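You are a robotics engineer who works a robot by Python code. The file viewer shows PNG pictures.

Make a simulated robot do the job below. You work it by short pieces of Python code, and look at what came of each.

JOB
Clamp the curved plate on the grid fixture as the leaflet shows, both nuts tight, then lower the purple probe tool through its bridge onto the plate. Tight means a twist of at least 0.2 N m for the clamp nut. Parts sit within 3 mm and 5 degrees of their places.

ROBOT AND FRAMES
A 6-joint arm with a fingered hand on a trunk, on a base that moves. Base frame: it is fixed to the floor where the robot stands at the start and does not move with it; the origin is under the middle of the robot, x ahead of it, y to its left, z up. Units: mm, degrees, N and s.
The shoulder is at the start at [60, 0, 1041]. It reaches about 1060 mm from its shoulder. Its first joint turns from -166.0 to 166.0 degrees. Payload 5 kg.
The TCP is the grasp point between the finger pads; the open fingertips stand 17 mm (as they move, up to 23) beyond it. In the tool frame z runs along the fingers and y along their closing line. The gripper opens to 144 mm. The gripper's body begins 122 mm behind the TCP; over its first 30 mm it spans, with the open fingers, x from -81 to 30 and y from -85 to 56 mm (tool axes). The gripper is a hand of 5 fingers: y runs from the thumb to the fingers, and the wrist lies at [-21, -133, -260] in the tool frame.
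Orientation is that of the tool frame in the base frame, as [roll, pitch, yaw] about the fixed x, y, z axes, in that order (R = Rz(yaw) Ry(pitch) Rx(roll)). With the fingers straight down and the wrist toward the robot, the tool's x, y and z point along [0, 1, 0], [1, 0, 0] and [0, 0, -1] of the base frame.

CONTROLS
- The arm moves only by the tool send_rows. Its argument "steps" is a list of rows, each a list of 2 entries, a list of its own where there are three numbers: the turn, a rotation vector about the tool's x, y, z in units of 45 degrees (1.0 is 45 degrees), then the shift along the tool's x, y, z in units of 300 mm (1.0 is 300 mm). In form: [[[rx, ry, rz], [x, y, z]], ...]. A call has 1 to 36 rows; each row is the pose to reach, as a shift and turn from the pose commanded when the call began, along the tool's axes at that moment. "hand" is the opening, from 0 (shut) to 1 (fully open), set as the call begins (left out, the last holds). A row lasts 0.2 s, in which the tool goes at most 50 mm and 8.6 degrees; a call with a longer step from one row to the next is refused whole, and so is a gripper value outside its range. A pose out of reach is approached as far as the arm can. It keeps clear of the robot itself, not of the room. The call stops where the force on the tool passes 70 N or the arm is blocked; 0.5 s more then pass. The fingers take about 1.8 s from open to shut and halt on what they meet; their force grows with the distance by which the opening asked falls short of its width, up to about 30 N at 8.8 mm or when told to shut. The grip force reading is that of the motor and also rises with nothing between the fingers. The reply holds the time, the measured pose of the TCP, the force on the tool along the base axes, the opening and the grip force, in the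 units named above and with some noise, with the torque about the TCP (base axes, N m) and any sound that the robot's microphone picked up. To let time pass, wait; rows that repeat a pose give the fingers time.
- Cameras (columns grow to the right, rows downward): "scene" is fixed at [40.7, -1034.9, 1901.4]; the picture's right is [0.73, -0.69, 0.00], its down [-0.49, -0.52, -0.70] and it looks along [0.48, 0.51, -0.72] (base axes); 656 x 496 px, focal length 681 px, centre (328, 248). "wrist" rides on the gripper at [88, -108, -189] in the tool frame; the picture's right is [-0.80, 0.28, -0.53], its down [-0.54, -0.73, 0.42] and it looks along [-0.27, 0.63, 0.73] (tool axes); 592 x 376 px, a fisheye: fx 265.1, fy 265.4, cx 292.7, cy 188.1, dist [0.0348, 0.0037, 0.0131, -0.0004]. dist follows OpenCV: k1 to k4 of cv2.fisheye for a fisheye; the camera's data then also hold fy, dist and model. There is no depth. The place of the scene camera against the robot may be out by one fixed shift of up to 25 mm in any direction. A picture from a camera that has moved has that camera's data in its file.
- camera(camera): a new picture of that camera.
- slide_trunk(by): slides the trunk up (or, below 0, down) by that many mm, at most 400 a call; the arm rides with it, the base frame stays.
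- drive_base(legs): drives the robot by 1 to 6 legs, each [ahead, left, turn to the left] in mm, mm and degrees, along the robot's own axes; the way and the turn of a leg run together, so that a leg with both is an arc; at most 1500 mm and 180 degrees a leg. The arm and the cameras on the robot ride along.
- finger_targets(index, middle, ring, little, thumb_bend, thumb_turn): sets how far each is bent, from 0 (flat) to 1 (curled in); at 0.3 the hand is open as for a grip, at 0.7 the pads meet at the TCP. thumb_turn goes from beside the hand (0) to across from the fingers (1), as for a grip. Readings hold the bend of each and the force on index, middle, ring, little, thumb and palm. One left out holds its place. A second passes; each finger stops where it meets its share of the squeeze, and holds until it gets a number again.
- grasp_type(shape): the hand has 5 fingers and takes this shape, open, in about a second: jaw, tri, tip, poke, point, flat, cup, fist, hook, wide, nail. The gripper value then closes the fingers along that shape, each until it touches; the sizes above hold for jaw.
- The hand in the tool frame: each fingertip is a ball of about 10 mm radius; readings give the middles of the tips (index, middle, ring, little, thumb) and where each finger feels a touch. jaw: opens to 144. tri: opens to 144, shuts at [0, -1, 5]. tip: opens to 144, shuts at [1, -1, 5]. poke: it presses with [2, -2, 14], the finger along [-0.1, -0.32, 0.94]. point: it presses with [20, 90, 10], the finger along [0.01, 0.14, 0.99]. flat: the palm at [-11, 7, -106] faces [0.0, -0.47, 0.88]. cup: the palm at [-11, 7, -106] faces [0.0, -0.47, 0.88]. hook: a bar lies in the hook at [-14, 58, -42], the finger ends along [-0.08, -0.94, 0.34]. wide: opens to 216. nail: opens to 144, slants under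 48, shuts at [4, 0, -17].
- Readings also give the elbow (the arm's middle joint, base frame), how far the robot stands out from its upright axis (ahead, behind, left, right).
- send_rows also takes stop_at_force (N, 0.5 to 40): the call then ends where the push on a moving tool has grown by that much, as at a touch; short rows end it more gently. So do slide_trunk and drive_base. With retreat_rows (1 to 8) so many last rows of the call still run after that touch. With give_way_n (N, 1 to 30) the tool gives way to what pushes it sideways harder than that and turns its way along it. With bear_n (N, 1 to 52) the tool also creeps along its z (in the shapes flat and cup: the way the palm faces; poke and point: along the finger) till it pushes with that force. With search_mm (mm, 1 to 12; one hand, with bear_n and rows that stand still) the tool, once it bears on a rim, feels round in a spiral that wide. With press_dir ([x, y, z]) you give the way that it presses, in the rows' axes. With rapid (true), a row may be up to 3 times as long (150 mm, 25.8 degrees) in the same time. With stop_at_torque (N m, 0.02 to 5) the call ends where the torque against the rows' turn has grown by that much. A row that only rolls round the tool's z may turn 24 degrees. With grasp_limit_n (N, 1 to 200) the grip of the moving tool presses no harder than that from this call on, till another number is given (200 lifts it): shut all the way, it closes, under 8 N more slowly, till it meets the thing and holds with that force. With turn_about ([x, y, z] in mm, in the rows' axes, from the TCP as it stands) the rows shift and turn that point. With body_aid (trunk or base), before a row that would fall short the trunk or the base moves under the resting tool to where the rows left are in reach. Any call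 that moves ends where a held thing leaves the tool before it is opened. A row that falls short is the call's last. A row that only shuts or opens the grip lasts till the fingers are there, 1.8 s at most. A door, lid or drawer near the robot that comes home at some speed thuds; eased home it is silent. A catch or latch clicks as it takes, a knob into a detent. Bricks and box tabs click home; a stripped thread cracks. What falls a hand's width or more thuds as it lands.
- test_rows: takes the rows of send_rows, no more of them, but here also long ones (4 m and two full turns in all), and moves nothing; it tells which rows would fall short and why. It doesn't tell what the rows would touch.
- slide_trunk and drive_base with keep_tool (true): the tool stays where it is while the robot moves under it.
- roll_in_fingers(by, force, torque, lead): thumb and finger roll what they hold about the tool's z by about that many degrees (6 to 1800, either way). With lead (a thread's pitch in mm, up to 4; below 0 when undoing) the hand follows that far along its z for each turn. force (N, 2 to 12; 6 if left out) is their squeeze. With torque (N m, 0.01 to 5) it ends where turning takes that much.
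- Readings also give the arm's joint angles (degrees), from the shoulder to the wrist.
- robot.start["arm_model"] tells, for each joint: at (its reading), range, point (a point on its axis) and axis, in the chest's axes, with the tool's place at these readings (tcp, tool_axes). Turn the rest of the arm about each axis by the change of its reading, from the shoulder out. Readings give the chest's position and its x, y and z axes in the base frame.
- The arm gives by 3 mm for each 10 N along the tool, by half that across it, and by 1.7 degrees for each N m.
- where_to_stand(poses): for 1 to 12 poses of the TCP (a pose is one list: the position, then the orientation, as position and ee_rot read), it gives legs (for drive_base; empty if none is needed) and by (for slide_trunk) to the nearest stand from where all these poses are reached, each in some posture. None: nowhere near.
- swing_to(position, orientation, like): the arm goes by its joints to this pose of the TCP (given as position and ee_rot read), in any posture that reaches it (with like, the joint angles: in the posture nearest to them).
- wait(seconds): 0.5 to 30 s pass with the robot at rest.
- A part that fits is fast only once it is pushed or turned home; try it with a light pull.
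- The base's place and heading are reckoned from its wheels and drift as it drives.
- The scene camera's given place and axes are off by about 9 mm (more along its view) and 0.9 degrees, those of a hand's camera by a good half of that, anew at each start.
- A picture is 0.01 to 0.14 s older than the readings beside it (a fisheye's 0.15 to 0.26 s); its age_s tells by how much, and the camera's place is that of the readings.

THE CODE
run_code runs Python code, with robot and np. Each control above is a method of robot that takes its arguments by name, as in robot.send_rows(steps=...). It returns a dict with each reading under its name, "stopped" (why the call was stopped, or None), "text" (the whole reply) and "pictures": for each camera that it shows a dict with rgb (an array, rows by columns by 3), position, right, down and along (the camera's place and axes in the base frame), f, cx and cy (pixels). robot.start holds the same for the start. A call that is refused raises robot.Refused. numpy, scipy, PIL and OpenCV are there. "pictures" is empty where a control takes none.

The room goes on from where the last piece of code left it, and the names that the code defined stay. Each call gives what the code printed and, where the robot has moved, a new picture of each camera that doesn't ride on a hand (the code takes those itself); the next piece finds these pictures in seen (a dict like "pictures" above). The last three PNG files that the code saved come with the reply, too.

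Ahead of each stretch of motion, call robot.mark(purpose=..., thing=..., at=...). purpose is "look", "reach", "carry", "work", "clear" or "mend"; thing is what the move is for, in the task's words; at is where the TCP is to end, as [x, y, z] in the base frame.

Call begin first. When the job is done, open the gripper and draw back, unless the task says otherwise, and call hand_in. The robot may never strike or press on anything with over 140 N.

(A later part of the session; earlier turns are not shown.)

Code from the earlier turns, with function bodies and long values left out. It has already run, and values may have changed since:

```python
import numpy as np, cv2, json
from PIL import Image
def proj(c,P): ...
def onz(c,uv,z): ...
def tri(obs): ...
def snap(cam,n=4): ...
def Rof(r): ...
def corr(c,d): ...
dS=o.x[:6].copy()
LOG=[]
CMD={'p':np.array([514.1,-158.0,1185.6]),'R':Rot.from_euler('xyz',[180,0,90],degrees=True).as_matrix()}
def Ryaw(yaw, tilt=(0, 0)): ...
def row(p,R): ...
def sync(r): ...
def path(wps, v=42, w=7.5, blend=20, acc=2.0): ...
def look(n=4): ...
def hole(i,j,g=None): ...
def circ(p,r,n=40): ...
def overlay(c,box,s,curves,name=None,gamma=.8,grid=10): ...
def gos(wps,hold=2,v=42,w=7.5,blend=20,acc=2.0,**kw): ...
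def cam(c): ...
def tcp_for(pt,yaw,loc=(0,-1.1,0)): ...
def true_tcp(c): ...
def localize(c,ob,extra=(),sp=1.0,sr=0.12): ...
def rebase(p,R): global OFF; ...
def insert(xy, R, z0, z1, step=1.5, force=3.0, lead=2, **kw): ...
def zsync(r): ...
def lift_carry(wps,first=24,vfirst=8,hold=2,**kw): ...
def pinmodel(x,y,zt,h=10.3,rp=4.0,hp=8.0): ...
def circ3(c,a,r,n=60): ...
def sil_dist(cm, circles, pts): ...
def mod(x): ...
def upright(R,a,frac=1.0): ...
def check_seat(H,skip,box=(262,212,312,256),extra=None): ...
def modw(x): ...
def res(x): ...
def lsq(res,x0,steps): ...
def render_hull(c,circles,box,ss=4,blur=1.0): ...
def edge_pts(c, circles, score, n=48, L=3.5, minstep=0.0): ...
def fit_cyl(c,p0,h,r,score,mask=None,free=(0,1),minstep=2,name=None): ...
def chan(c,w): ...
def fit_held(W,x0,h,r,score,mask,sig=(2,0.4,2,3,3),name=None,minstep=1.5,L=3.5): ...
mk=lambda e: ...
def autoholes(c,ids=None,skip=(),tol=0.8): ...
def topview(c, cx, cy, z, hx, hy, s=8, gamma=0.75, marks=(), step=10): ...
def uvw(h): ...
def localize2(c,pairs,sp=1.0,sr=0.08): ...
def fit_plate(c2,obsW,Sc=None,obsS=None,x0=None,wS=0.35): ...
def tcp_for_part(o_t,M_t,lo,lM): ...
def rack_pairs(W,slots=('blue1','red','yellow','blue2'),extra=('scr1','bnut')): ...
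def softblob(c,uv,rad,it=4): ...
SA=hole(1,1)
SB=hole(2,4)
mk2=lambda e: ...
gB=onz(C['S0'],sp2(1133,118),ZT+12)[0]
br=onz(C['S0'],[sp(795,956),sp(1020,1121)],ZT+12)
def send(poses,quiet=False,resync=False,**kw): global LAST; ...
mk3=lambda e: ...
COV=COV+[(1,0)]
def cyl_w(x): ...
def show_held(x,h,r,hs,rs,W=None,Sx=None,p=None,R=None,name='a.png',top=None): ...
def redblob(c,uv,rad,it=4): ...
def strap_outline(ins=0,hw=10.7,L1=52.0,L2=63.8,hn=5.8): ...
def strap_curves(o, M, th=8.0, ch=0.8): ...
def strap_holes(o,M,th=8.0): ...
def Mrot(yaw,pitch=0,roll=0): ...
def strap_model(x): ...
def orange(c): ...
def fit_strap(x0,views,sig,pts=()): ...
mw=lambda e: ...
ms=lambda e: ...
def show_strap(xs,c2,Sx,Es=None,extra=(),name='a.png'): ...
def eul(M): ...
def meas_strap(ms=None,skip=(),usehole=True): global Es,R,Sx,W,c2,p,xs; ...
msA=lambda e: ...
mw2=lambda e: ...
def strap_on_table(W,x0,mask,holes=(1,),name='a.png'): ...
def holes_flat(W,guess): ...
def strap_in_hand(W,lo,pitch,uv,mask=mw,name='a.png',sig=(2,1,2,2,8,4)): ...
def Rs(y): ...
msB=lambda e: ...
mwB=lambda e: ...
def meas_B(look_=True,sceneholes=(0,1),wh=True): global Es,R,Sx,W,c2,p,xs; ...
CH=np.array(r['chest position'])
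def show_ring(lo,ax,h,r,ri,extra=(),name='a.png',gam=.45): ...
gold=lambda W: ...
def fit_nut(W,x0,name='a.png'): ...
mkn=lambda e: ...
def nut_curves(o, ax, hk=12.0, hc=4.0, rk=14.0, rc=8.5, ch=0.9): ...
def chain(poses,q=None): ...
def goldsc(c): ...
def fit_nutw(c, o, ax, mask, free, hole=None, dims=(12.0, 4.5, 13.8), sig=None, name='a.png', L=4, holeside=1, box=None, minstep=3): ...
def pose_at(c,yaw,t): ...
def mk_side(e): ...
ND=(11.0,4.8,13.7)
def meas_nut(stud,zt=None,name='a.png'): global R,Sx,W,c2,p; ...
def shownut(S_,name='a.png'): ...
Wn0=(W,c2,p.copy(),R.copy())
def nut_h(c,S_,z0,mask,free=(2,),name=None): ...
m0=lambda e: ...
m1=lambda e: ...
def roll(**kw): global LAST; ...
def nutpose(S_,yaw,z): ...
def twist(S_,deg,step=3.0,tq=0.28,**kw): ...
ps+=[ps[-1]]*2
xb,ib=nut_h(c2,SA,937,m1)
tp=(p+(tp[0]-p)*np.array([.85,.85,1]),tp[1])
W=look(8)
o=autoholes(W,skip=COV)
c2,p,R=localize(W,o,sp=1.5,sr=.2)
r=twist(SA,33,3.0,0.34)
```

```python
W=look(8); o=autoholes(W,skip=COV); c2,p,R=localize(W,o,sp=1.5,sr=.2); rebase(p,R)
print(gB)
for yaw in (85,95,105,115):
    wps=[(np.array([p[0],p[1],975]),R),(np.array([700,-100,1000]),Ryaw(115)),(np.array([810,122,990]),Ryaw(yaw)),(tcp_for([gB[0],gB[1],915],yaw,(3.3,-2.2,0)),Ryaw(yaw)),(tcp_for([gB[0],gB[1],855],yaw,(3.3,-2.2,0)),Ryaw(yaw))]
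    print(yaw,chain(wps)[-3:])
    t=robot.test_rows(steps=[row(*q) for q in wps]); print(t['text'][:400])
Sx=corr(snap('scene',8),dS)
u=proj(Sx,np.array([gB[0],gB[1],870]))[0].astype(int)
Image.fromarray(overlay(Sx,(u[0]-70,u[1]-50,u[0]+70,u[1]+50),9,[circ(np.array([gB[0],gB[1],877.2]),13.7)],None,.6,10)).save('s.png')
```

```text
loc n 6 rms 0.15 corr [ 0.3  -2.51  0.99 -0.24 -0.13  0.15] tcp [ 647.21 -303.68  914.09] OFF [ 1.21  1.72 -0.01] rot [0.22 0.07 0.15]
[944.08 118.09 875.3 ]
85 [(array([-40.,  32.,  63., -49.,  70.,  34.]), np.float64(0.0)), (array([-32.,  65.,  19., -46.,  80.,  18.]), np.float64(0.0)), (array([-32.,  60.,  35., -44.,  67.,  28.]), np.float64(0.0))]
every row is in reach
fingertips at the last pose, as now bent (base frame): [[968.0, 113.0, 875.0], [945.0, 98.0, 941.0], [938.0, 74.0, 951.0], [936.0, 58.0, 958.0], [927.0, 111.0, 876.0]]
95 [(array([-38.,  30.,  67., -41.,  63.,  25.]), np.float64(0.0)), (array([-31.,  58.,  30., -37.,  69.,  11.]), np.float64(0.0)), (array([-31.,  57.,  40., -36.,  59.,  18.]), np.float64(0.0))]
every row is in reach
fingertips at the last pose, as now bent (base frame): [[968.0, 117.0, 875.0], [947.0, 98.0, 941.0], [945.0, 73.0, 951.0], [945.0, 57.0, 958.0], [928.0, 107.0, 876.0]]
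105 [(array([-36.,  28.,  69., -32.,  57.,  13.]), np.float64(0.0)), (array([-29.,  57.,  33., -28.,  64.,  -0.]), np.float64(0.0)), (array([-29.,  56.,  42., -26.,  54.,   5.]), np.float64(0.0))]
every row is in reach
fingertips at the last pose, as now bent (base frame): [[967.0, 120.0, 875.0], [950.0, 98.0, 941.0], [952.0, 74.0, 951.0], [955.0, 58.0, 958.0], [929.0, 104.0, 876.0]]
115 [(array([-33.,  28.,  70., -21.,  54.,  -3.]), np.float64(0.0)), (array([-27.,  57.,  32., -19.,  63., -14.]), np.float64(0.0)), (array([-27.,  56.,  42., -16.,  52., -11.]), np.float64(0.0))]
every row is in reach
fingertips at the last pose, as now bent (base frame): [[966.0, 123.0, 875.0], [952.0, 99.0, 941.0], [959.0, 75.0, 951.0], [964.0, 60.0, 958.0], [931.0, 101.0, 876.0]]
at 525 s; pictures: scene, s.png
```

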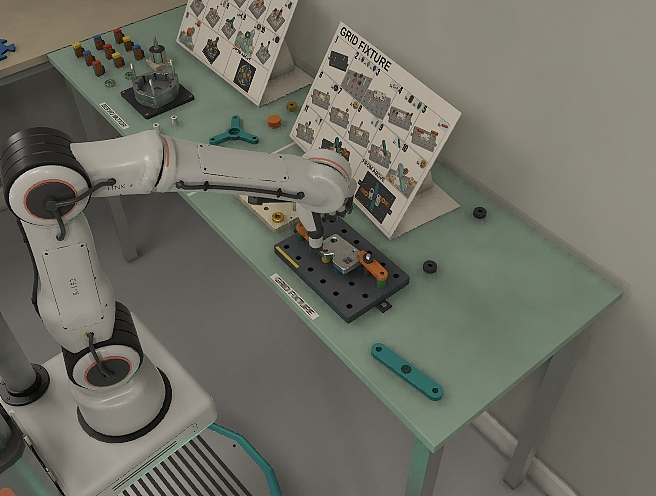

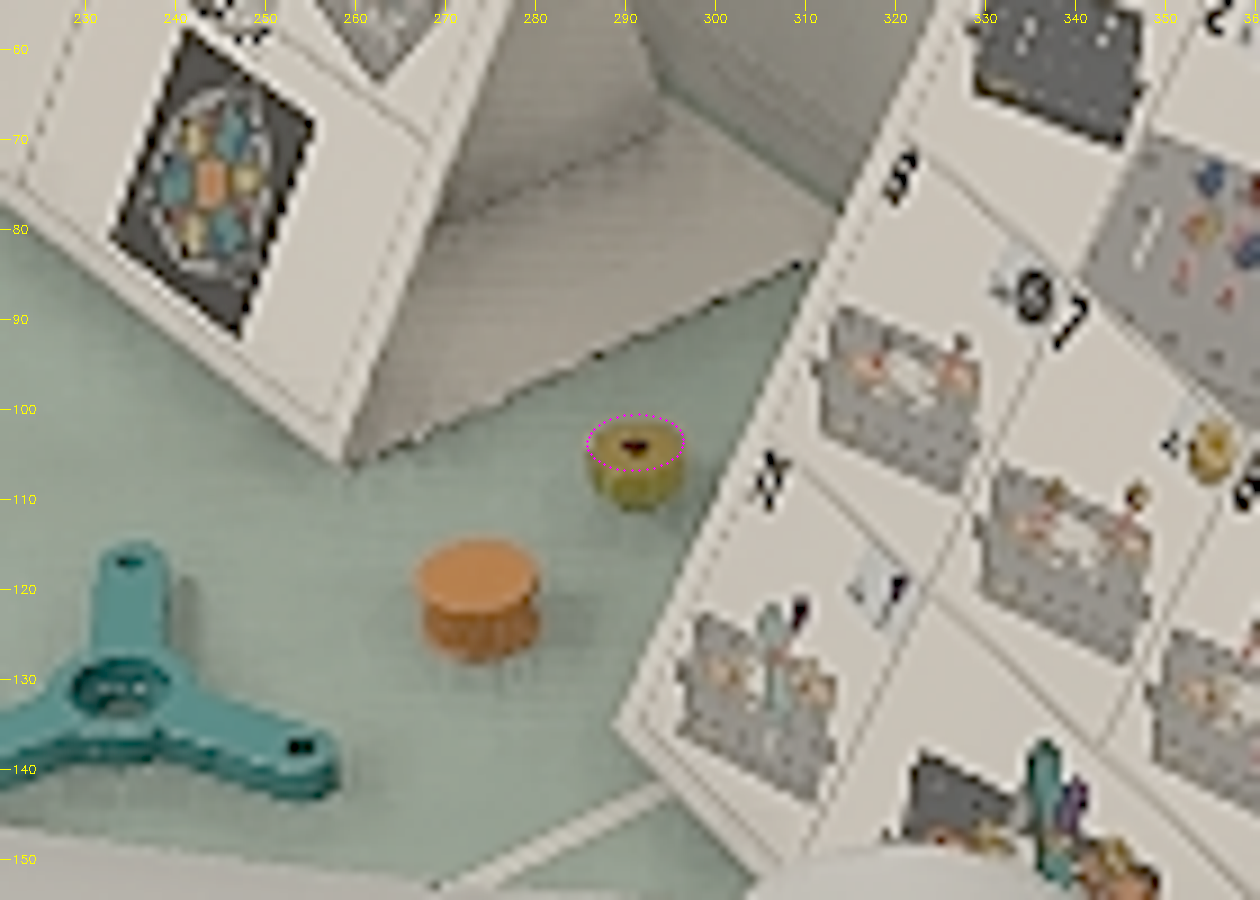

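```python
for z in (875,880,885): print(z,onz(Sx,(273.5,118.3),z))
print('cap base',onz(Sx,(273.7,127.8),861.4),'rim',onz(Sx,(266.6,118.3),882),onz(Sx,(280.4,118.3),882))
print('leaflet corner',onz(Sx,(288.6,135),863),'2nd',onz(Sx,(258.7,106),863),onz(Sx,(310,83.5),863),'nut',onz(Sx,(291.1,104.1),877.2))
CH0=CH.copy(); print(CH0)
for dz in (0,100,150):
    CH=CH0+[0,0,dz]
    for yaw in (66,72):
        wps=[(np.array([p[0],p[1],975]),R),(np.array([700,-100,1000]),Ryaw(105)),(np.array([810,125,970]),Ryaw(yaw)),(tcp_for([gB[0],gB[1],905],yaw,(3.3,-2.2,0)),Ryaw(yaw)),(tcp_for([gB[0],gB[1],855],yaw,(3.3,-2.2,0)),Ryaw(yaw))]
        print(dz,yaw,chain(wps)[-3:])
    print(' B',chain([nutpose(SB,130,960),nutpose(SB,165,915),nutpose(SB,135,915),nutpose(SB,110,915),nutpose(SB,90,915)]))
    print(' posts',chain([(np.array([*hole(0,3)[:2],1000]),Ryaw(100)),(np.array([*hole(0,3)[:2],930]),Ryaw(100)),(np.array([*hole(3,2)[:2],1000]),Ryaw(100))]))
CH=CH0.copy()
```

```text
875 [[872.87 102.98 875.  ]]
880 [[868.7   97.43 880.  ]]
885 [[864.52  91.88 885.  ]]
cap base [[859.17  87.09 861.4 ]] rim [[854.55 107.03 882.  ]] [[879.5  83.4 882. ]]
leaflet corner [[865.85  37.54 863.  ]] 2nd [[889.17 183.82 863.  ]] [[1054.61  169.68  863.  ]] nut [[942.74 116.49 877.2 ]]
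[ 128.  -291.1  969.9]
0 66 [(array([-43.,  40.,  54., -61.,  87.,  48.]), np.float64(0.0)), (array([-35.,  64.,  21., -57.,  89.,  36.]), np.float64(20.2)), (array([-35.,  72.,  14., -58.,  90.,  36.]), np.float64(12.2))]
0 72 [(array([-42.,  37.,  58., -57.,  80.,  45.]), np.float64(0.0)), (array([-34.,  74.,   3., -57.,  95.,  23.]), np.float64(11.7)), (array([-34.,  71.,  15., -55.,  85.,  31.]), np.float64(1.4))]
 B [(array([  30.,    5.,  105.,   19.,   74., -107.]), np.float64(0.0)), (array([  29.,   19.,   93.,    7.,   97., -144.]), np.float64(0.0)), (array([  31.,    8.,  107.,   21.,   73., -115.]), np.float64(0.0)), (array([ 28.,  -0., 117.,  26.,  52., -87.]), np.float64(0.0)), (array([ 24.,  -5., 122.,  18.,  37., -53.]), np.float64(0.0))]
 posts [(array([ 25., -22., 125.,  12.,  57., -63.]), np.float64(0.0)), (array([ 25., -19., 133.,  21.,  46., -68.]), np.float64(0.0)), (array([ 14.,  -5., 109.,   8.,  50., -48.]), np.float64(0.0))]
100 66 [(array([-43.,  41.,  65., -59.,  74.,  61.]), np.float64(0.0)), (array([-35.,  81.,   3., -59.,  91.,  34.]), np.float64(3.4)), (array([-35.,  84.,   6., -58.,  86.,  39.]), np.float64(0.0))]
100 72 [(array([-42.,  39.,  69., -57.,  68.,  58.]), np.float64(0.0)), (array([-34.,  69.,  26., -53.,  76.,  40.]), np.float64(0.0)), (array([-34.,  70.,  31., -53.,  69.,  46.]), np.float64(0.0))]
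 B [(array([  30.,   10.,  113.,   29.,   62., -114.]), np.float64(0.0)), (array([  29.,   25.,   99.,   14.,   84., -146.]), np.float64(0.0)), (array([  31.,   16.,  113.,   31.,   61., -123.]), np.float64(0.0)), (array([  28.,    8.,  123.,   43.,   40., -100.]), np.float64(0.0)), (array([ 24.,   3., 129.,  42.,  22., -71.]), np.float64(0.0))]
 posts [(array([ 25., -17., 136.,  26.,  42., -71.]), np.float64(0.0)), (array([ 25., -11., 141.,  42.,  31., -84.]), np.float64(0.0)), (array([ 14.,   0., 119.,  21.,  35., -54.]), np.float64(0.0))]
150 66 [(array([-43.,  44.,  69., -59.,  69.,  67.]), np.float64(0.0)), (array([-35.,  77.,  18., -57.,  80.,  44.]), np.float64(0.0)), (array([-35.,  79.,  21., -56.,  75.,  49.]), np.float64(0.0))]
150 72 [(array([-42.,  42.,  72., -57.,  62.,  64.]), np.float64(0.0)), (array([-34.,  70.,  31., -53.,  69.,  46.]), np.float64(0.0)), (array([-34.,  73.,  32., -53.,  65.,  50.]), np.float64(0.0))]
 B [(array([  30.,   15.,  115.,   34.,   56., -119.]), np.float64(0.0)), (array([  29.,   29.,  101.,   17.,   78., -148.]), np.float64(0.0)), (array([  31.,   21.,  114.,   37.,   56., -127.]), np.float64(0.0)), (array([  28.,   14.,  125.,   53.,   35., -110.]), np.float64(0.0)), (array([ 24.,   9., 131.,  64.,  18., -92.]), np.float64(0.0))]
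 posts [(array([ 25., -13., 140.,  36.,  34., -79.]), np.float64(0.0)), (array([  25.,   -4.,  143.,   60.,   26., -101.]), np.float64(0.0)), (array([ 14.,   4., 122.,  30.,  28., -61.]), np.float64(0.0))]
at 525 s; pictures: none, as the robot has not moved
```

```python
cA=Wn0[1]; cB=c2
ims=[]
for c in (cA,cB):
    row_=[]
    for P_ in ([866,37,863],[1014,10,1126],[905,107,872]):
        u=proj(c,np.array(P_,float))[0].astype(int)
        row_.append(overlay(c,(u[0]-22,u[1]-18,u[0]+22,u[1]+18),11,[],None,.7,5))
    ims.append(np.hstack(row_))
row_=[]
for P_ in ([866,37,863],[1014,10,1126],[905,107,872]):
    u=proj(Sx,np.array(P_,float))[0].astype(int); u[1]=max(u[1],18)
    row_.append(overlay(Sx,(u[0]-22,u[1]-18,u[0]+22,u[1]+18),11,[],None,.7,5))
ims.append(np.hstack(row_))
Image.fromarray(np.vstack(ims)).save('a.png')
```

```text
at 525 s; pictures: a.png
```

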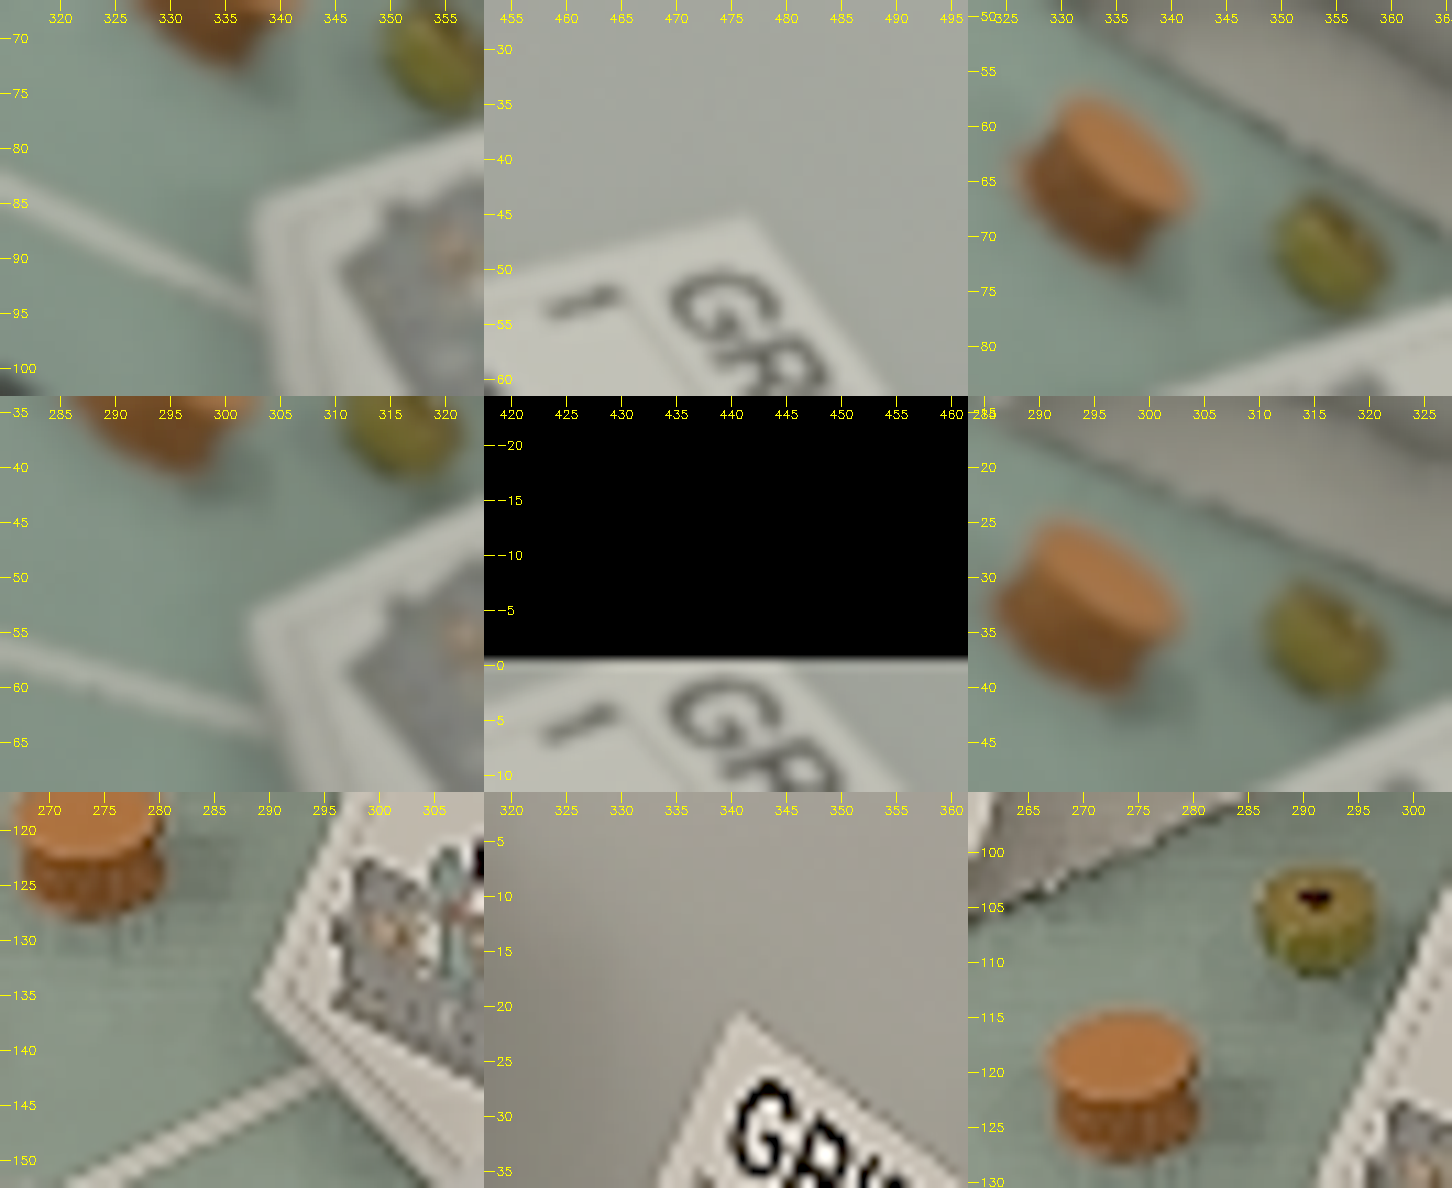

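```python
Lb,e=tri([(cA,(337.2,85.3)),(cB,(302.0,53.8)),(Sx,(288.2,135))]); print('Lb',Lb,e)
Lt,e=tri([(cA,(476.6,45.0)),(Sx,(340.7,20.2))]); print('Lt',Lt,e)
cp,e=tri([(cA,(335.7,62.6)),(cB,(296.3,30.3)),(Sx,(273.5,118.3))]); print('cap',cp,e)
nt,e=tri([(cA,(354.9,68.9)),(cB,(316.3,32.6)),(Sx,(291.1,104.1))]); print('nut',nt,e)
# clearance of the hand's little-finger side from the leaflet's left edge
edge=np.array([Lb+(Lt-Lb)*t for t in np.linspace(0,1,200)])
side=np.array([(-82,56,-110),(-82,56,-135),(-82,30,-125),(-82,20,-160),(-82,-10,-150),(-80,-20,-185),(-75,-60,-200),(-72,55,-60),(-72,-15,-80)],float)
for yaw in (70,76,82,90):
    for t in (0,8,12):
        for sg in (1,):
            P_,R_=pose_at([943.5,117.3,872],yaw,t)
            pts=P_+side@R_.T; d=np.linalg.norm(pts[:,None]-edge[None],axis=2).min()
            ym=min(q[1]-np.interp(q[2],edge[:,2],edge[:,1]) for q in pts)
            th=np.array([P_+R_@np.array([2,y,-30.]) for y in np.linspace(-30,-62,10)])
            print(yaw,t,'edge dist %.0f'%d,'min dy %.0f'%ym,'cap gap %.0f'%(np.linalg.norm(th[:,:2]-cp[:2],axis=1).min()-17-14),'z axis',R_[:,2])
```

```text
Lb [867.08  38.55 861.07] [0.6669104641652014, 1.792759704192268, 1.4686536486579622]
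Lt [1010.22    5.33 1126.47] [0.02831323669127981, 0.028313236691058192]
cap [874.57 104.78 872.97] [1.430280148779282, 1.743643012477283, 0.34882627453181575]
nut [946.32 124.15 872.09] [1.6347383256705945, 1.0642462865507052, 2.066646176304596]
70 0 edge dist 11 min dy -8 cap gap 3 z axis [ 0. -0. -1.]
70 8 edge dist 22 min dy 3 cap gap 5 z axis [-0.05 -0.13 -0.99]
70 12 edge dist 30 min dy 7 cap gap 6 z axis [-0.07 -0.2  -0.98]
76 0 edge dist 11 min dy -5 cap gap -3 z axis [ 0. -0. -1.]
76 8 edge dist 27 min dy 7 cap gap -1 z axis [-0.03 -0.14 -0.99]
76 12 edge dist 34 min dy 11 cap gap -1 z axis [-0.05 -0.2  -0.98]
82 0 edge dist 11 min dy -1 cap gap -10 z axis [ 0. -0. -1.]
82 8 edge dist 27 min dy 11 cap gap -8 z axis [-0.02 -0.14 -0.99]
82 12 edge dist 33 min dy 16 cap gap -7 z axis [-0.03 -0.21 -0.98]
90 0 edge dist 14 min dy 6 cap gap -17 z axis [ 0. -0. -1.]
90 8 edge dist 29 min dy 18 cap gap -15 z axis [ 0.   -0.14 -0.99]
90 12 edge dist 33 min dy 23 cap gap -15 z axis [ 0.   -0.21 -0.98]
at 525 s; pictures: none, as the robot has not moved
```

```python
CH=CH0+[0,0,150]
w1=(np.array([735,-50,1040.]),Ryaw(100,(0,-4))); w2=pose_at([835,140,985],74,10); w3=pose_at([941,124,918],74,10); w4=pose_at([943.5,118,872],74,10)
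print(chain([(p+[0,0,150],R),w1,w2,w3,w4])); CH=CH0.copy()
robot.mark(purpose='clear',thing='first clamp nut',at=[float(p[0]),float(p[1]),float(p[2]+150)])
r=send([(CMD['p'].copy(),CMD['R'])]*3,hand=0.29)
print(r['fingertips'][0],r['fingertips'][4],r['finger forces'])
```

```text
[(array([  18.,   -3.,  120.,   25.,   62., -103.]), np.float64(0.0)), (array([-27.,   8., 110., -37.,  34.,  28.]), np.float64(0.0)), (array([-43.,  54.,  51., -62.,  79.,  46.]), np.float64(0.0)), (array([-37.,  77.,  19., -60.,  83.,  34.]), np.float64(19.0)), (array([-36.,  82.,  15., -59.,  81.,  35.]), np.float64(17.4))]
{'stopped': None, 'time_s': 527.2, 'position': [645.7, -305.7, 913.8], 'ee_rot': [-179.6, -0.2, 135.2], 'contact_force': [0.1, 0.0, 0.5], 'ft_torque': [0.02, -0.02, 0.01], 'gripper_width': 41.7, 'gripper_force': 0.0, 'finger forces': [0.0, 0.0, 0.0, 0.1, 0.1, 0.0], 'joint angles': [18.2, -3.6, 0.0, 120.3, 24.9, 62.4, -103.0]}
[2.3, 30.2, -15.6] [2.6, -31.7, -17.1] [0.0, 0.0, 0.0, 0.1, 0.1, 0.0]
at 527 s; pictures: scene
```

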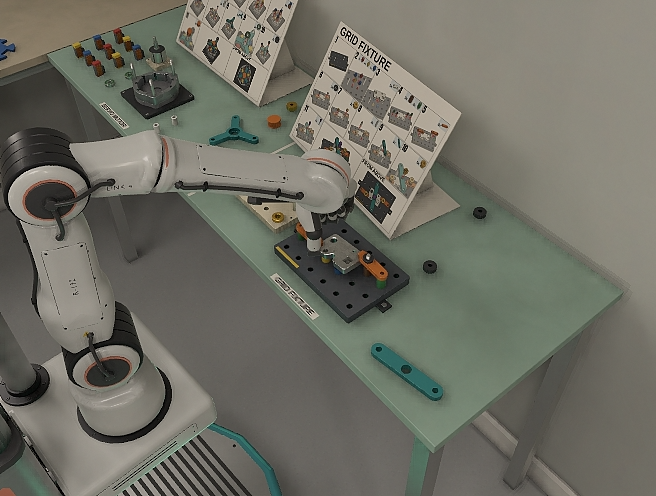

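```python
print(br)
for d in ([0,100,0],[0,150,0],[0,150,80],[0,200,0]):
    CH=CH0+d; q0=p+np.array([0,d[1],85.])
    ch=chain([(q0,R),w1,w2,w3,w4]); print(d,ch[-2:])
    print('  B',chain([nutpose(SB,110,960),nutpose(SB,145,915),nutpose(SB,115,915),nutpose(SB,90,915),nutpose(SB,70,915)]))
    print('  posts',chain([(np.array([*hole(0,3)[:2],1000]),Ryaw(90)),(np.array([*hole(0,3)[:2],930]),Ryaw(90)),(np.array([*hole(3,2)[:2],1000]),Ryaw(90))]))
    print('  bridge',chain([(np.array([570,-625,930.]),Ryaw(94)),(np.array([570,-625,856.]),Ryaw(94)),(np.array([650,-365,970.]),Ryaw(14.5)),(np.array([650,-365,915.]),Ryaw(14.5))]))
CH=CH0.copy()
```

```text
[[ 565.57 -562.68  875.3 ]
 [ 574.75 -688.13  875.3 ]]
[0, 100, 0] [(array([-30.,  58.,  32., -59.,  85.,  24.]), np.float64(0.0)), (array([-30.,  57.,  40., -57.,  77.,  31.]), np.float64(0.0))]
  B [(array([ 39.,   6., 103.,  20.,  66., -95.]), np.float64(0.0)), (array([  39.,   21.,   90.,   11.,   90., -133.]), np.float64(0.0)), (array([  39.,   10.,  105.,   24.,   65., -103.]), np.float64(0.0)), (array([ 36.,   3., 114.,  24.,  44., -71.]), np.float64(0.0)), (array([ 31.,  -1., 118.,   6.,  32., -29.]), np.float64(0.0))]
  posts [(array([ 37., -16., 120.,  14.,  57., -66.]), np.float64(0.0)), (array([ 37., -13., 128.,  22.,  47., -71.]), np.float64(0.0)), (array([ 24.,  -1., 106.,   8.,  50., -48.]), np.float64(0.0))]
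  bridge [(array([  62.,   15.,   96.,   21.,   69., -103.]), np.float64(0.0)), (array([  62.,   19.,  101.,   28.,   60., -108.]), np.float64(0.0)), (array([  7.,  -5., 113., -60.,  73.,  64.]), np.float64(0.0)), (array([  7.,  -2., 119., -60.,  66.,  73.]), np.float64(0.0))]
[0, 150, 0] [(array([-27.,  50.,  47., -56.,  76.,  28.]), np.float64(0.0)), (array([-26.,  51.,  52., -55.,  70.,  34.]), np.float64(0.0))]
  B [(array([ 43.,  12.,  96.,  19.,  70., -99.]), np.float64(0.0)), (array([  43.,   26.,   83.,    8.,   96., -137.]), np.float64(0.0)), (array([  44.,   15.,   98.,   22.,   69., -107.]), np.float64(0.0)), (array([ 41.,   7., 108.,  24.,  48., -77.]), np.float64(0.0)), (array([ 36.,   3., 113.,  11.,  34., -40.]), np.float64(0.0))]
  posts [(array([ 43., -11., 115.,  16.,  60., -74.]), np.float64(0.0)), (array([ 43.,  -8., 123.,  24.,  50., -79.]), np.float64(0.0)), (array([ 30.,   2., 102.,  11.,  53., -56.]), np.float64(0.0))]
  bridge [(array([  64.,   22.,   86.,   19.,   73., -104.]), np.float64(0.0)), (array([  64.,   26.,   91.,   25.,   65., -108.]), np.float64(0.0)), (array([ 14.,  -3., 112., -57.,  68.,  60.]), np.float64(0.0)), (array([ 14.,  -0., 117., -59.,  61.,  69.]), np.float64(0.0))]
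[0, 150, 80] [(array([-27.,  52.,  54., -56.,  66.,  38.]), np.float64(0.0)), (array([-26.,  54.,  57., -56.,  61.,  43.]), np.float64(0.0))]
  B [(array([  43.,   16.,  103.,   27.,   61., -104.]), np.float64(0.0)), (array([  43.,   30.,   88.,   14.,   86., -139.]), np.float64(0.0)), (array([  44.,   20.,  103.,   30.,   60., -113.]), np.float64(0.0)), (array([ 41.,  13., 113.,  37.,  38., -86.]), np.float64(0.0)), (array([ 36.,   9., 119.,  25.,  22., -48.]), np.float64(0.0))]
  posts [(array([ 43.,  -7., 123.,  25.,  49., -80.]), np.float64(0.0)), (array([ 43.,  -2., 129.,  37.,  39., -89.]), np.float64(0.0)), (array([ 30.,   5., 110.,  20.,  41., -61.]), np.float64(0.0))]
  bridge [(array([  64.,   26.,   92.,   26.,   64., -109.]), np.float64(0.0)), (array([  64.,   32.,   95.,   33.,   57., -114.]), np.float64(0.0)), (array([ 14.,   1., 119., -60.,  58.,  73.]), np.float64(0.0)), (array([ 14.,   6., 123., -63.,  51.,  83.]), np.float64(0.0))]
[0, 200, 0] [(array([-23.,  44.,  56., -54.,  70.,  29.]), np.float64(0.0)), (array([-23.,  46.,  60., -54.,  64.,  34.]), np.float64(0.0))]
  B [(array([  47.,   17.,   89.,   17.,   75., -103.]), np.float64(0.0)), (array([  46.,   32.,   73.,    5.,  102., -140.]), np.float64(0.0)), (array([  47.,   21.,   90.,   20.,   74., -110.]), np.float64(0.0)), (array([ 45.,  12., 102.,  24.,  52., -81.]), np.float64(0.0)), (array([ 41.,   8., 108.,  15.,  37., -48.]), np.float64(0.0))]
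  posts [(array([ 48.,  -5., 110.,  17.,  63., -80.]), np.float64(0.0)), (array([ 48.,  -2., 117.,  25.,  53., -85.]), np.float64(0.0)), (array([ 35.,   6.,  97.,  12.,  56., -63.]), np.float64(0.0))]
  bridge [(array([  66.,   30.,   75.,   16.,   78., -105.]), np.float64(0.0)), (array([  66.,   33.,   81.,   22.,   70., -109.]), np.float64(0.0)), (array([ 20.,  -1., 110., -55.,  64.,  56.]), np.float64(0.0)), (array([ 20.,   2., 115., -56.,  57.,  64.]), np.float64(0.0))]
at 527 s; pictures: none, as the robot has not moved
```

```python
robot.mark(purpose='clear',thing='first clamp nut',at=[650.,-295.,1000.])
r=gos([(CMD['p']+[0,0,35],CMD['R']),(np.array([655,-290,1000.]),Ryaw(118))],hold=0)
robot.mark(purpose='reach',thing='second clamp nut',at=[941.,124.,902.])
r=robot.drive_base(legs=[[0,150,0]]); LAST=r; LOG.append({k:v for k,v in r.items() if k!='pictures'}); print(r['text'])
CH=np.array(r['chest position']); sync(r)
W=look(8); Image.fromarray(W['rgb']).resize((1184,752),Image.LANCZOS).save('w.png')
o=autoholes(W,skip=COV); print(o.keys())
c2,p,R=localize(W,o,sp=3,sr=.3)
```

```text
{'stopped': None, 'time_s': 528.8, 'position': [651.7, -291.5, 1001.6], 'ee_rot': [179.8, -0.2, 117.4], 'contact_force': [0.9, -0.9, 0.8], 'ft_torque': [-0.04, -0.01, 0.02], 'gripper_width': 41.3, 'gripper_force': 0.1, 'finger forces': [0.1, 0.1, 0.0, 0.0, 0.0, 0.0], 'joint angles': [13.2, -13.2, 0.0, 117.5, 15.3, 58.6, -70.9]}
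time_s: 530.5
position: [652.5, -146.9, 1000.4]
ee_rot: [179.7, 0.1, 117.5]
contact_force: [-0.1, -0.8, 0.8]
ft_torque: [-0.03, -0.01, 0.04]
gripper_width: 41.3
gripper_force: 0.1
shape: nail
bend: [0.7, 0.93, 0.95, 0.96, 0.48, 1.0]
finger forces: [0.0, 0.0, 0.0, 0.0, 0.0, 0.1]
fingertips: [[2.3, 30.2, -15.6], [-10.8, -4.9, -67.0], [-35.1, -10.5, -78.7], [-51.2, -12.0, -88.3], [2.6, -31.7, -17.1]]
joint angles: [13.2, -13.2, 0.0, 117.5, 15.3, 58.6, -71.1]
elbow: [147.6, -135.7, 1324.5]
trunk travel left (down, up): [-380.0, 210.0]
robot x, y, heading: [129.6, -146.7, -0.1]
stands out: [606.0, 319.0, 319.0, 319.0]
chest position: [128.2, -144.4, 969.9]
chest axes: [[1.0, 0.0006, -0.0004], [-0.0006, 1.0, -0.0004], [0.0004, 0.0004, 1.0]]
dict_keys([(0, 0), (3, 2), (3, 3)])
loc n 3 rms 0.16 corr [-1.17 -1.79 -0.43  0.09  0.04 -0.34] tcp [ 652.06 -144.71 1000.41] OFF [-0.44  2.19  0.01] rot [-0.02 -0.09 -0.26]
at 530 s; pictures: scene, w.png
```

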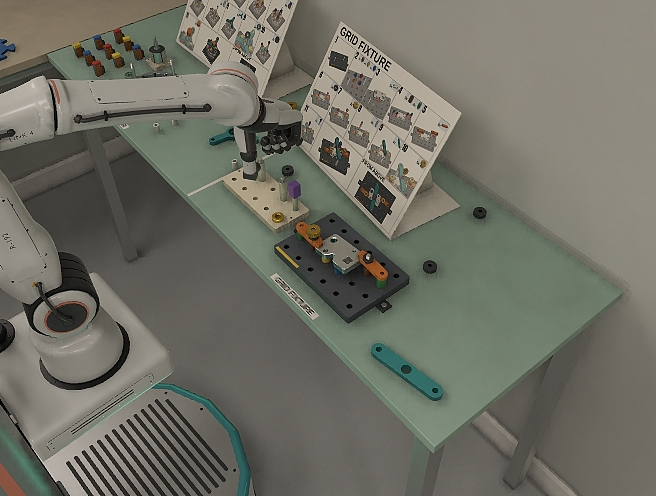

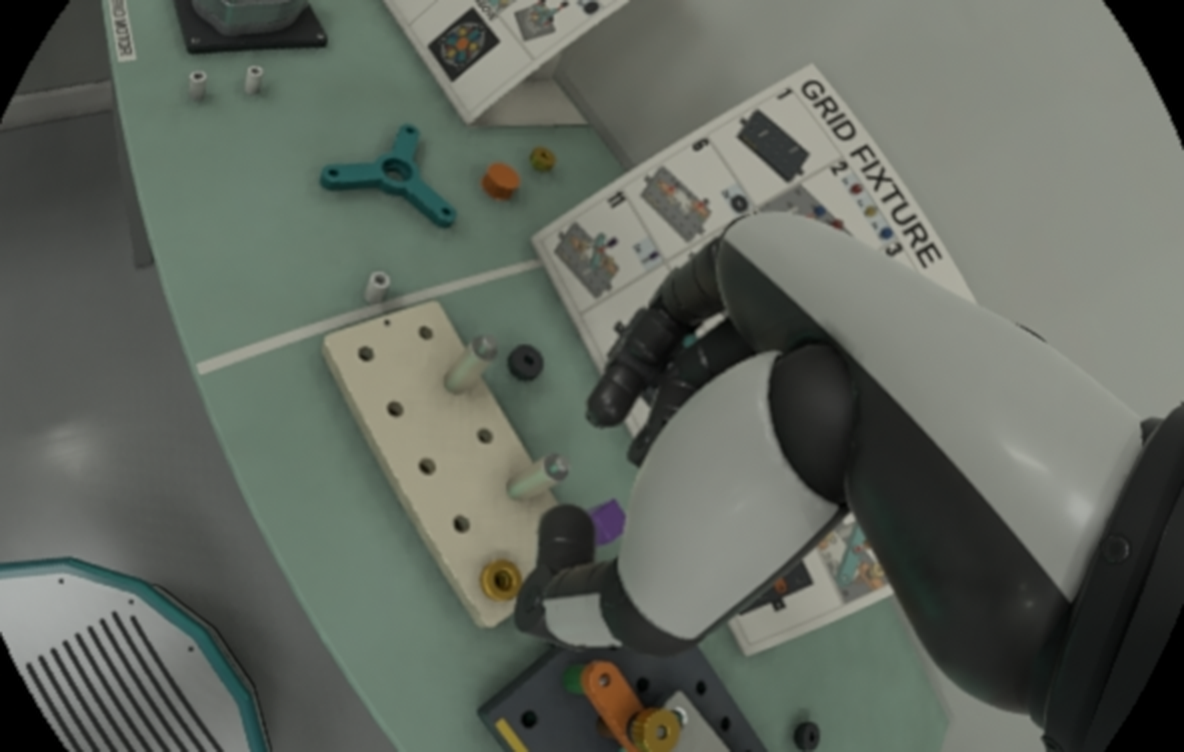

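```python
rp=rack_pairs(W,slots=('blue1','red','yellow','blue2','green1','green2'))
pairs=rp+[(hole(*h),o[h]) for h in o]
c2,p,R=localize2(W,pairs,sp=3,sr=.3); Wrk=c2; Srk=corr(snap('scene',8),dS)
print('nut',onz(c2,(271.6,77.5),877.2),'cap',onz(c2,(252,88.5),878.5),'Lb',onz(c2,(265.3,119),863))
rebase(p,R)
wps=[(np.array([735,0,1010.]),Ryaw(98,(0,-4))),pose_at([835,138,975],74,10),pose_at([915,130,935],74,10),pose_at([941,122,915],74,10)]
ps=path(wps,blend=30); t=robot.test_rows(steps=[row(*q) for q in ps]); print(len(ps),t['text'])
pts=np.array([q[0]+side@q[1].T for q in ps]); print('edge dist',np.linalg.norm(pts[:,:,None]-edge[None,None],axis=3).min((1,2)).round())
```

```text
loc2 rms 0.57 [-0.81 -3.23  1.34 -0.16  0.17 -0.1 ] tcp [ 653.77 -144.67  999.83] OFF [ 1.27  2.23 -0.57]
nut [[939.85 114.82 877.2 ]] cap [[867.76  94.78 878.5 ]] Lb [[865.28  32.32 863.  ]]
14 every row is in reach
fingertips at the last pose, as now bent (base frame): [[970.0, 110.0, 916.0], [934.0, 115.0, 969.0], [924.0, 96.0, 985.0], [918.0, 83.0, 996.0], [909.0, 127.0, 918.0]]
edge dist [289. 267. 239. 213. 187. 161. 135. 111.  93.  76.  45.  29.  28.  32.]
at 530 s; pictures: scene
```

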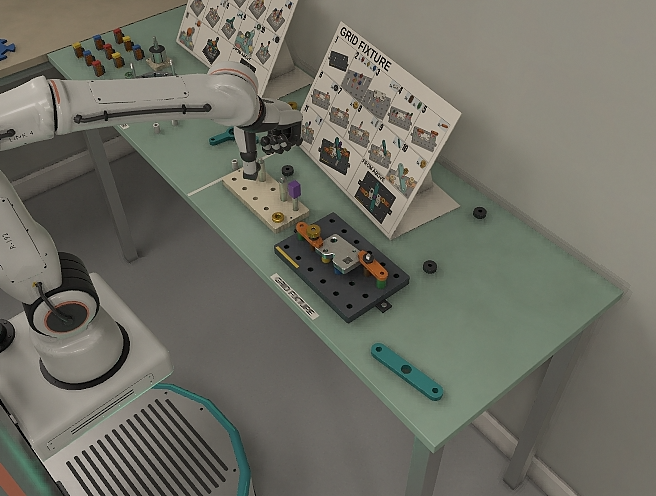

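```python
r=gos(wps,hold=2,v=38,blend=30)
W=look(8); c1=cam(W); p,R=true_tcp(c1); print(p,eul(R),p-CMD['p'])
Image.fromarray(W['rgb']).resize((1184,752),Image.LANCZOS).save('w.png')
u=proj(c1,np.array([942,116,872.]))[0]; print(u)
Image.fromarray(overlay(c1,(int(u[0])-45,int(u[1])-35,int(u[0])+45,int(u[1])+35),12,nut_curves(np.array([942,116,877.2]),np.array([0,0,-1.]),*ND)[:2],None,.6,5)).save('a.png')
```

```text
{'stopped': None, 'time_s': 534.5, 'position': [938.6, 114.3, 901.0], 'ee_rot': [-179.7, 9.8, 74.1], 'contact_force': [-0.2, -0.1, -0.1], 'ft_torque': [0.01, -0.03, -0.04], 'gripper_width': 41.3, 'gripper_force': 0.0, 'finger forces': [0.1, 0.1, 0.0, 0.0, 0.0, 0.0], 'joint angles': [-26.7, 48.8, 0.0, 48.2, -55.3, 75.1, 28.4]}
[938.13 113.58 900.51] [  74.2     9.88 -179.71] [-2.61 -2.07  0.97]
[265.17 238.83]
at 535 s; pictures: scene, w.png, a.png
```

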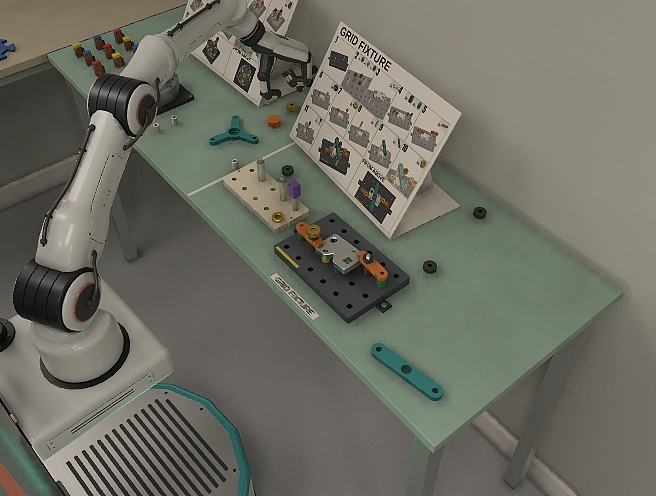

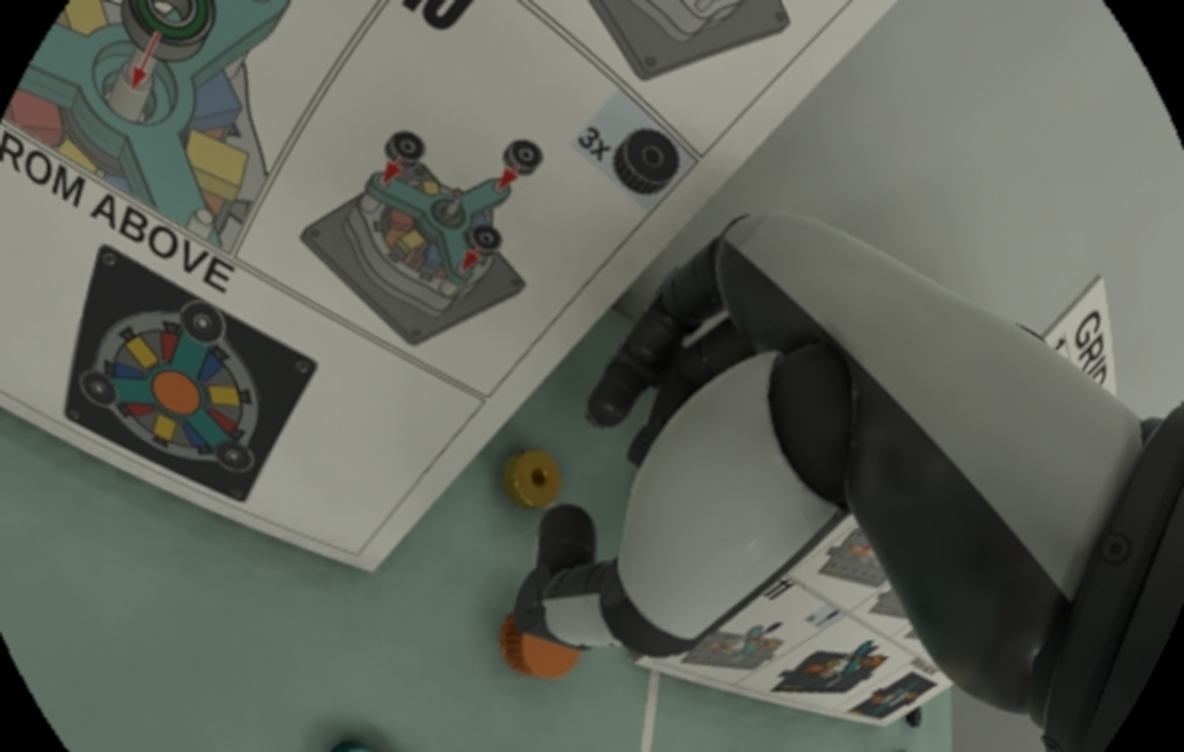

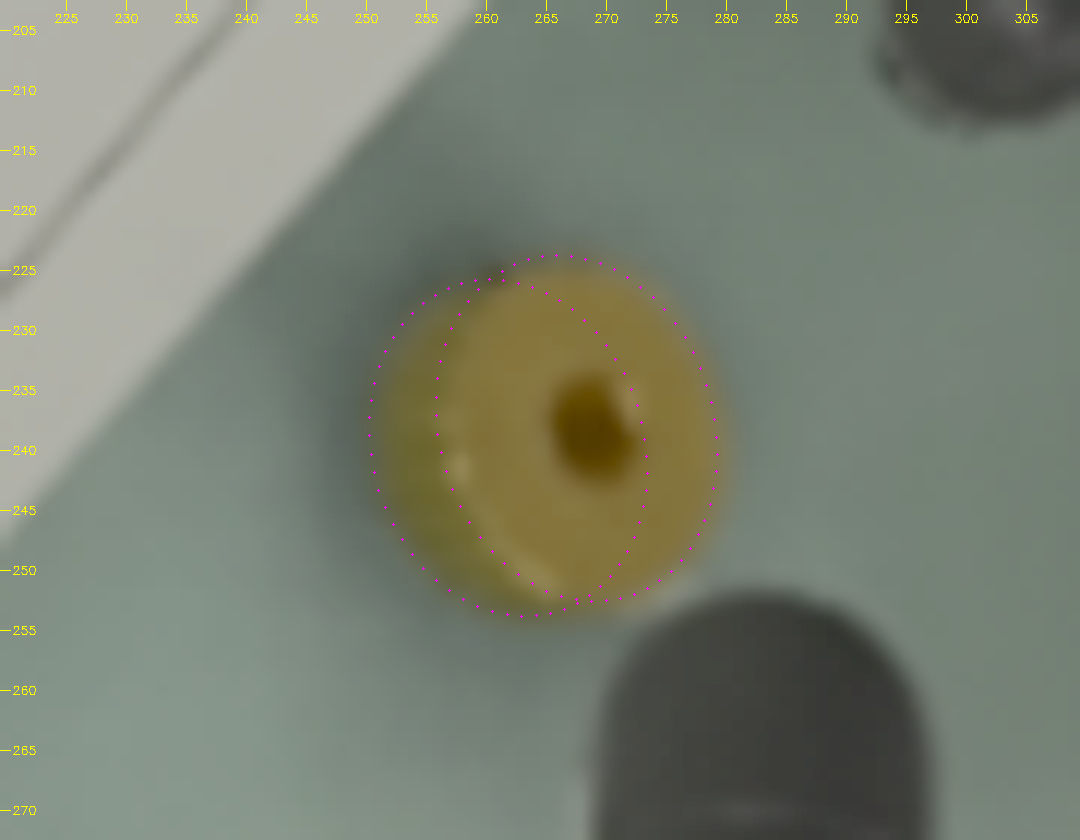

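```python
mk=lambda e: not(e[0]>270 and e[1]>249.5)
for z,fr in ((875.5,(0,1)),(877,(0,1)),(876,(0,1,2))):
    x,a,im=fit_nutw(c1,np.array([942,115,z]),np.array([0,0,-1.]),mk,fr,dims=ND,holeside=0,L=3.5,sig=[5,5,5,2,2,1,1,1],name=None)
    print('  in tool',R.T@(x[:3]-p))
Sx=corr(snap('scene',8),dS)
tips=[p+R@np.array(t) for t in (LAST['fingertips'][0],LAST['fingertips'][4])]
u=proj(Sx,np.array([942,116,895.]))[0].astype(int)
def ball(c,P_,r_=10):
    d=P_-c['position']; d/=np.linalg.norm(d); u_=np.cross(d,[0,0,1]); u_/=np.linalg.norm(u_); v_=np.cross(d,u_); t=np.linspace(0,2*np.pi,40)[:,None]
    return P_+r_*(np.cos(t)*u_+np.sin(t)*v_)
A=overlay(Sx,(u[0]-35,u[1]-35,u[0]+35,u[1]+35),12,[ball(Sx,t,8.5) for t in tips]+nut_curves(np.array([942,115,876]),np.array([0,0,-1.]),*ND)[:2],None,.6,5)
u=proj(c1,np.array([868,96,878.]))[0].astype(int)
B=overlay(c1,(u[0]-35,u[1]-35,u[0]+35,u[1]+35),12,[circ(np.array([868,96,877.]),17),circ(np.array([868,96,860.]),17)],None,.6,5)
Image.fromarray(np.hstack([A,B])).save('a.png')
```

```text
nut [942.48 114.04 875.5    0.     0.    11.     4.8   13.7 ] axis [ 0.  0. -1.] n 55 rms 0.21
  in tool [ 5.9   4.18 24.33]
nut [941.9  115.05 877.     0.     0.    11.     4.8   13.7 ] axis [ 0.  0. -1.] n 55 rms 0.23
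  in tool [ 6.44  3.34 22.72]
nut [942.34 114.27 875.85   0.     0.    11.     4.8   13.7 ] axis [ 0.  0. -1.] n 55 rms 0.22
  in tool [ 6.02  3.98 23.96]
at 535 s; pictures: a.png
```

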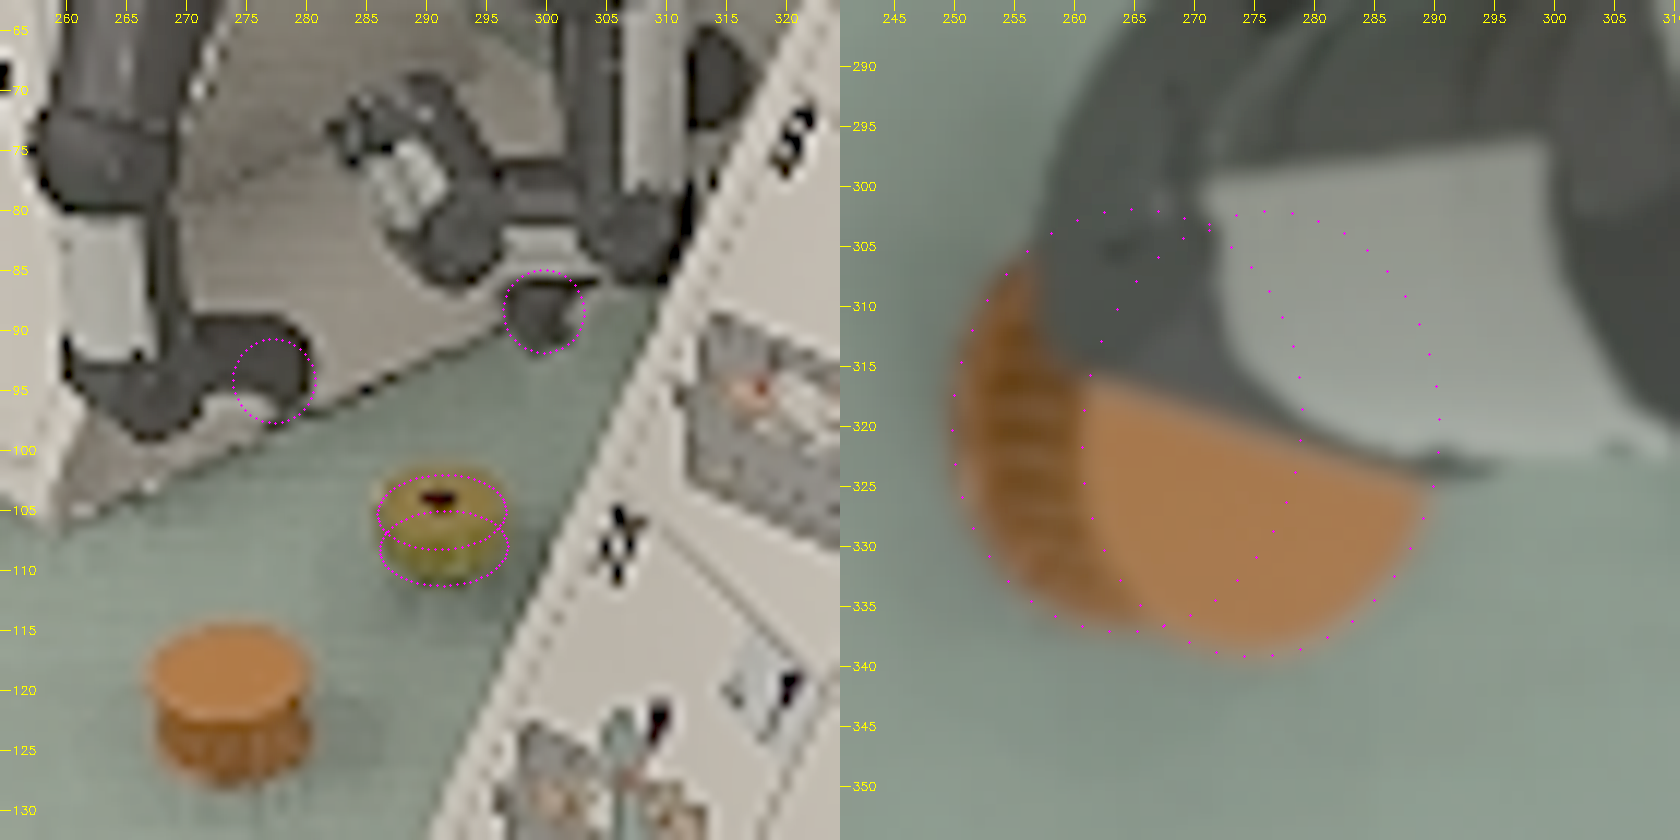

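```python
rebase(p,R); n2=np.array([942.3,114.3,875.8]); Rg=Ryaw(74,(0,-10)); lb=np.array([3.3,-1.8,-16.3])
def gp(z): return (np.array([n2[0],n2[1],z])-Rg@lb,Rg)
robot.mark(purpose='reach',thing='second clamp nut',at=[float(v) for v in gp(871)[0]])
r=gos([gp(895),gp(874)],hold=2,v=14,blend=8)
W=look(8); c1=cam(W); p,R=true_tcp(c1); print(p,eul(R),p-CMD['p'])
mk=lambda e: not(272<e[0]<300 and e[1]>247) and not(e[0]>290 and e[1]<217)
for z,fr in ((875.8,(0,1)),(875.8,(0,1,2))):
    x,a,im=fit_nutw(c1,np.array([n2[0],n2[1],z]),np.array([0,0,-1.]),mk,fr,dims=ND,holeside=0,L=4,sig=[5,5,5,2,2,1,1,1],name='a.png')
    print('  top in tool',R.T@(x[:3]-p),'axis at ball height',R.T@(x[:3]-[0,0,4.9]-p))
```

```text
{'stopped': None, 'time_s': 536.2, 'position': [943.6, 108.9, 859.7], 'ee_rot': [179.9, 10.2, 74.0], 'contact_force': [-0.8, 0.4, 0.5], 'ft_torque': [-0.01, 0.0, 0.01], 'gripper_width': 41.3, 'gripper_force': 0.0, 'finger forces': [0.0, 0.0, 0.0, 0.0, 0.1, 0.0], 'joint angles': [-26.3, 50.0, 0.0, 52.0, -55.5, 69.8, 33.3]}
[943.12 107.92 859.89] [ 74.16  10.22 179.87] [ 0.76 -0.04  1.37]
nut [942.6  114.01 875.8    0.     0.    11.     4.8   13.7 ] axis [ 0.  0. -1.] n 46 rms 0.28
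  top in tool [  2.8   -2.12 -16.68] axis at ball height [  3.67  -2.13 -11.85]
nut [941.35 115.96 878.2    0.     0.    11.     4.8   13.7 ] axis [ 0.  0. -1.] n 46 rms 0.16
  top in tool [  3.89  -3.85 -19.31] axis at ball height [  4.76  -3.86 -14.49]
at 536 s; pictures: scene, a.png
```

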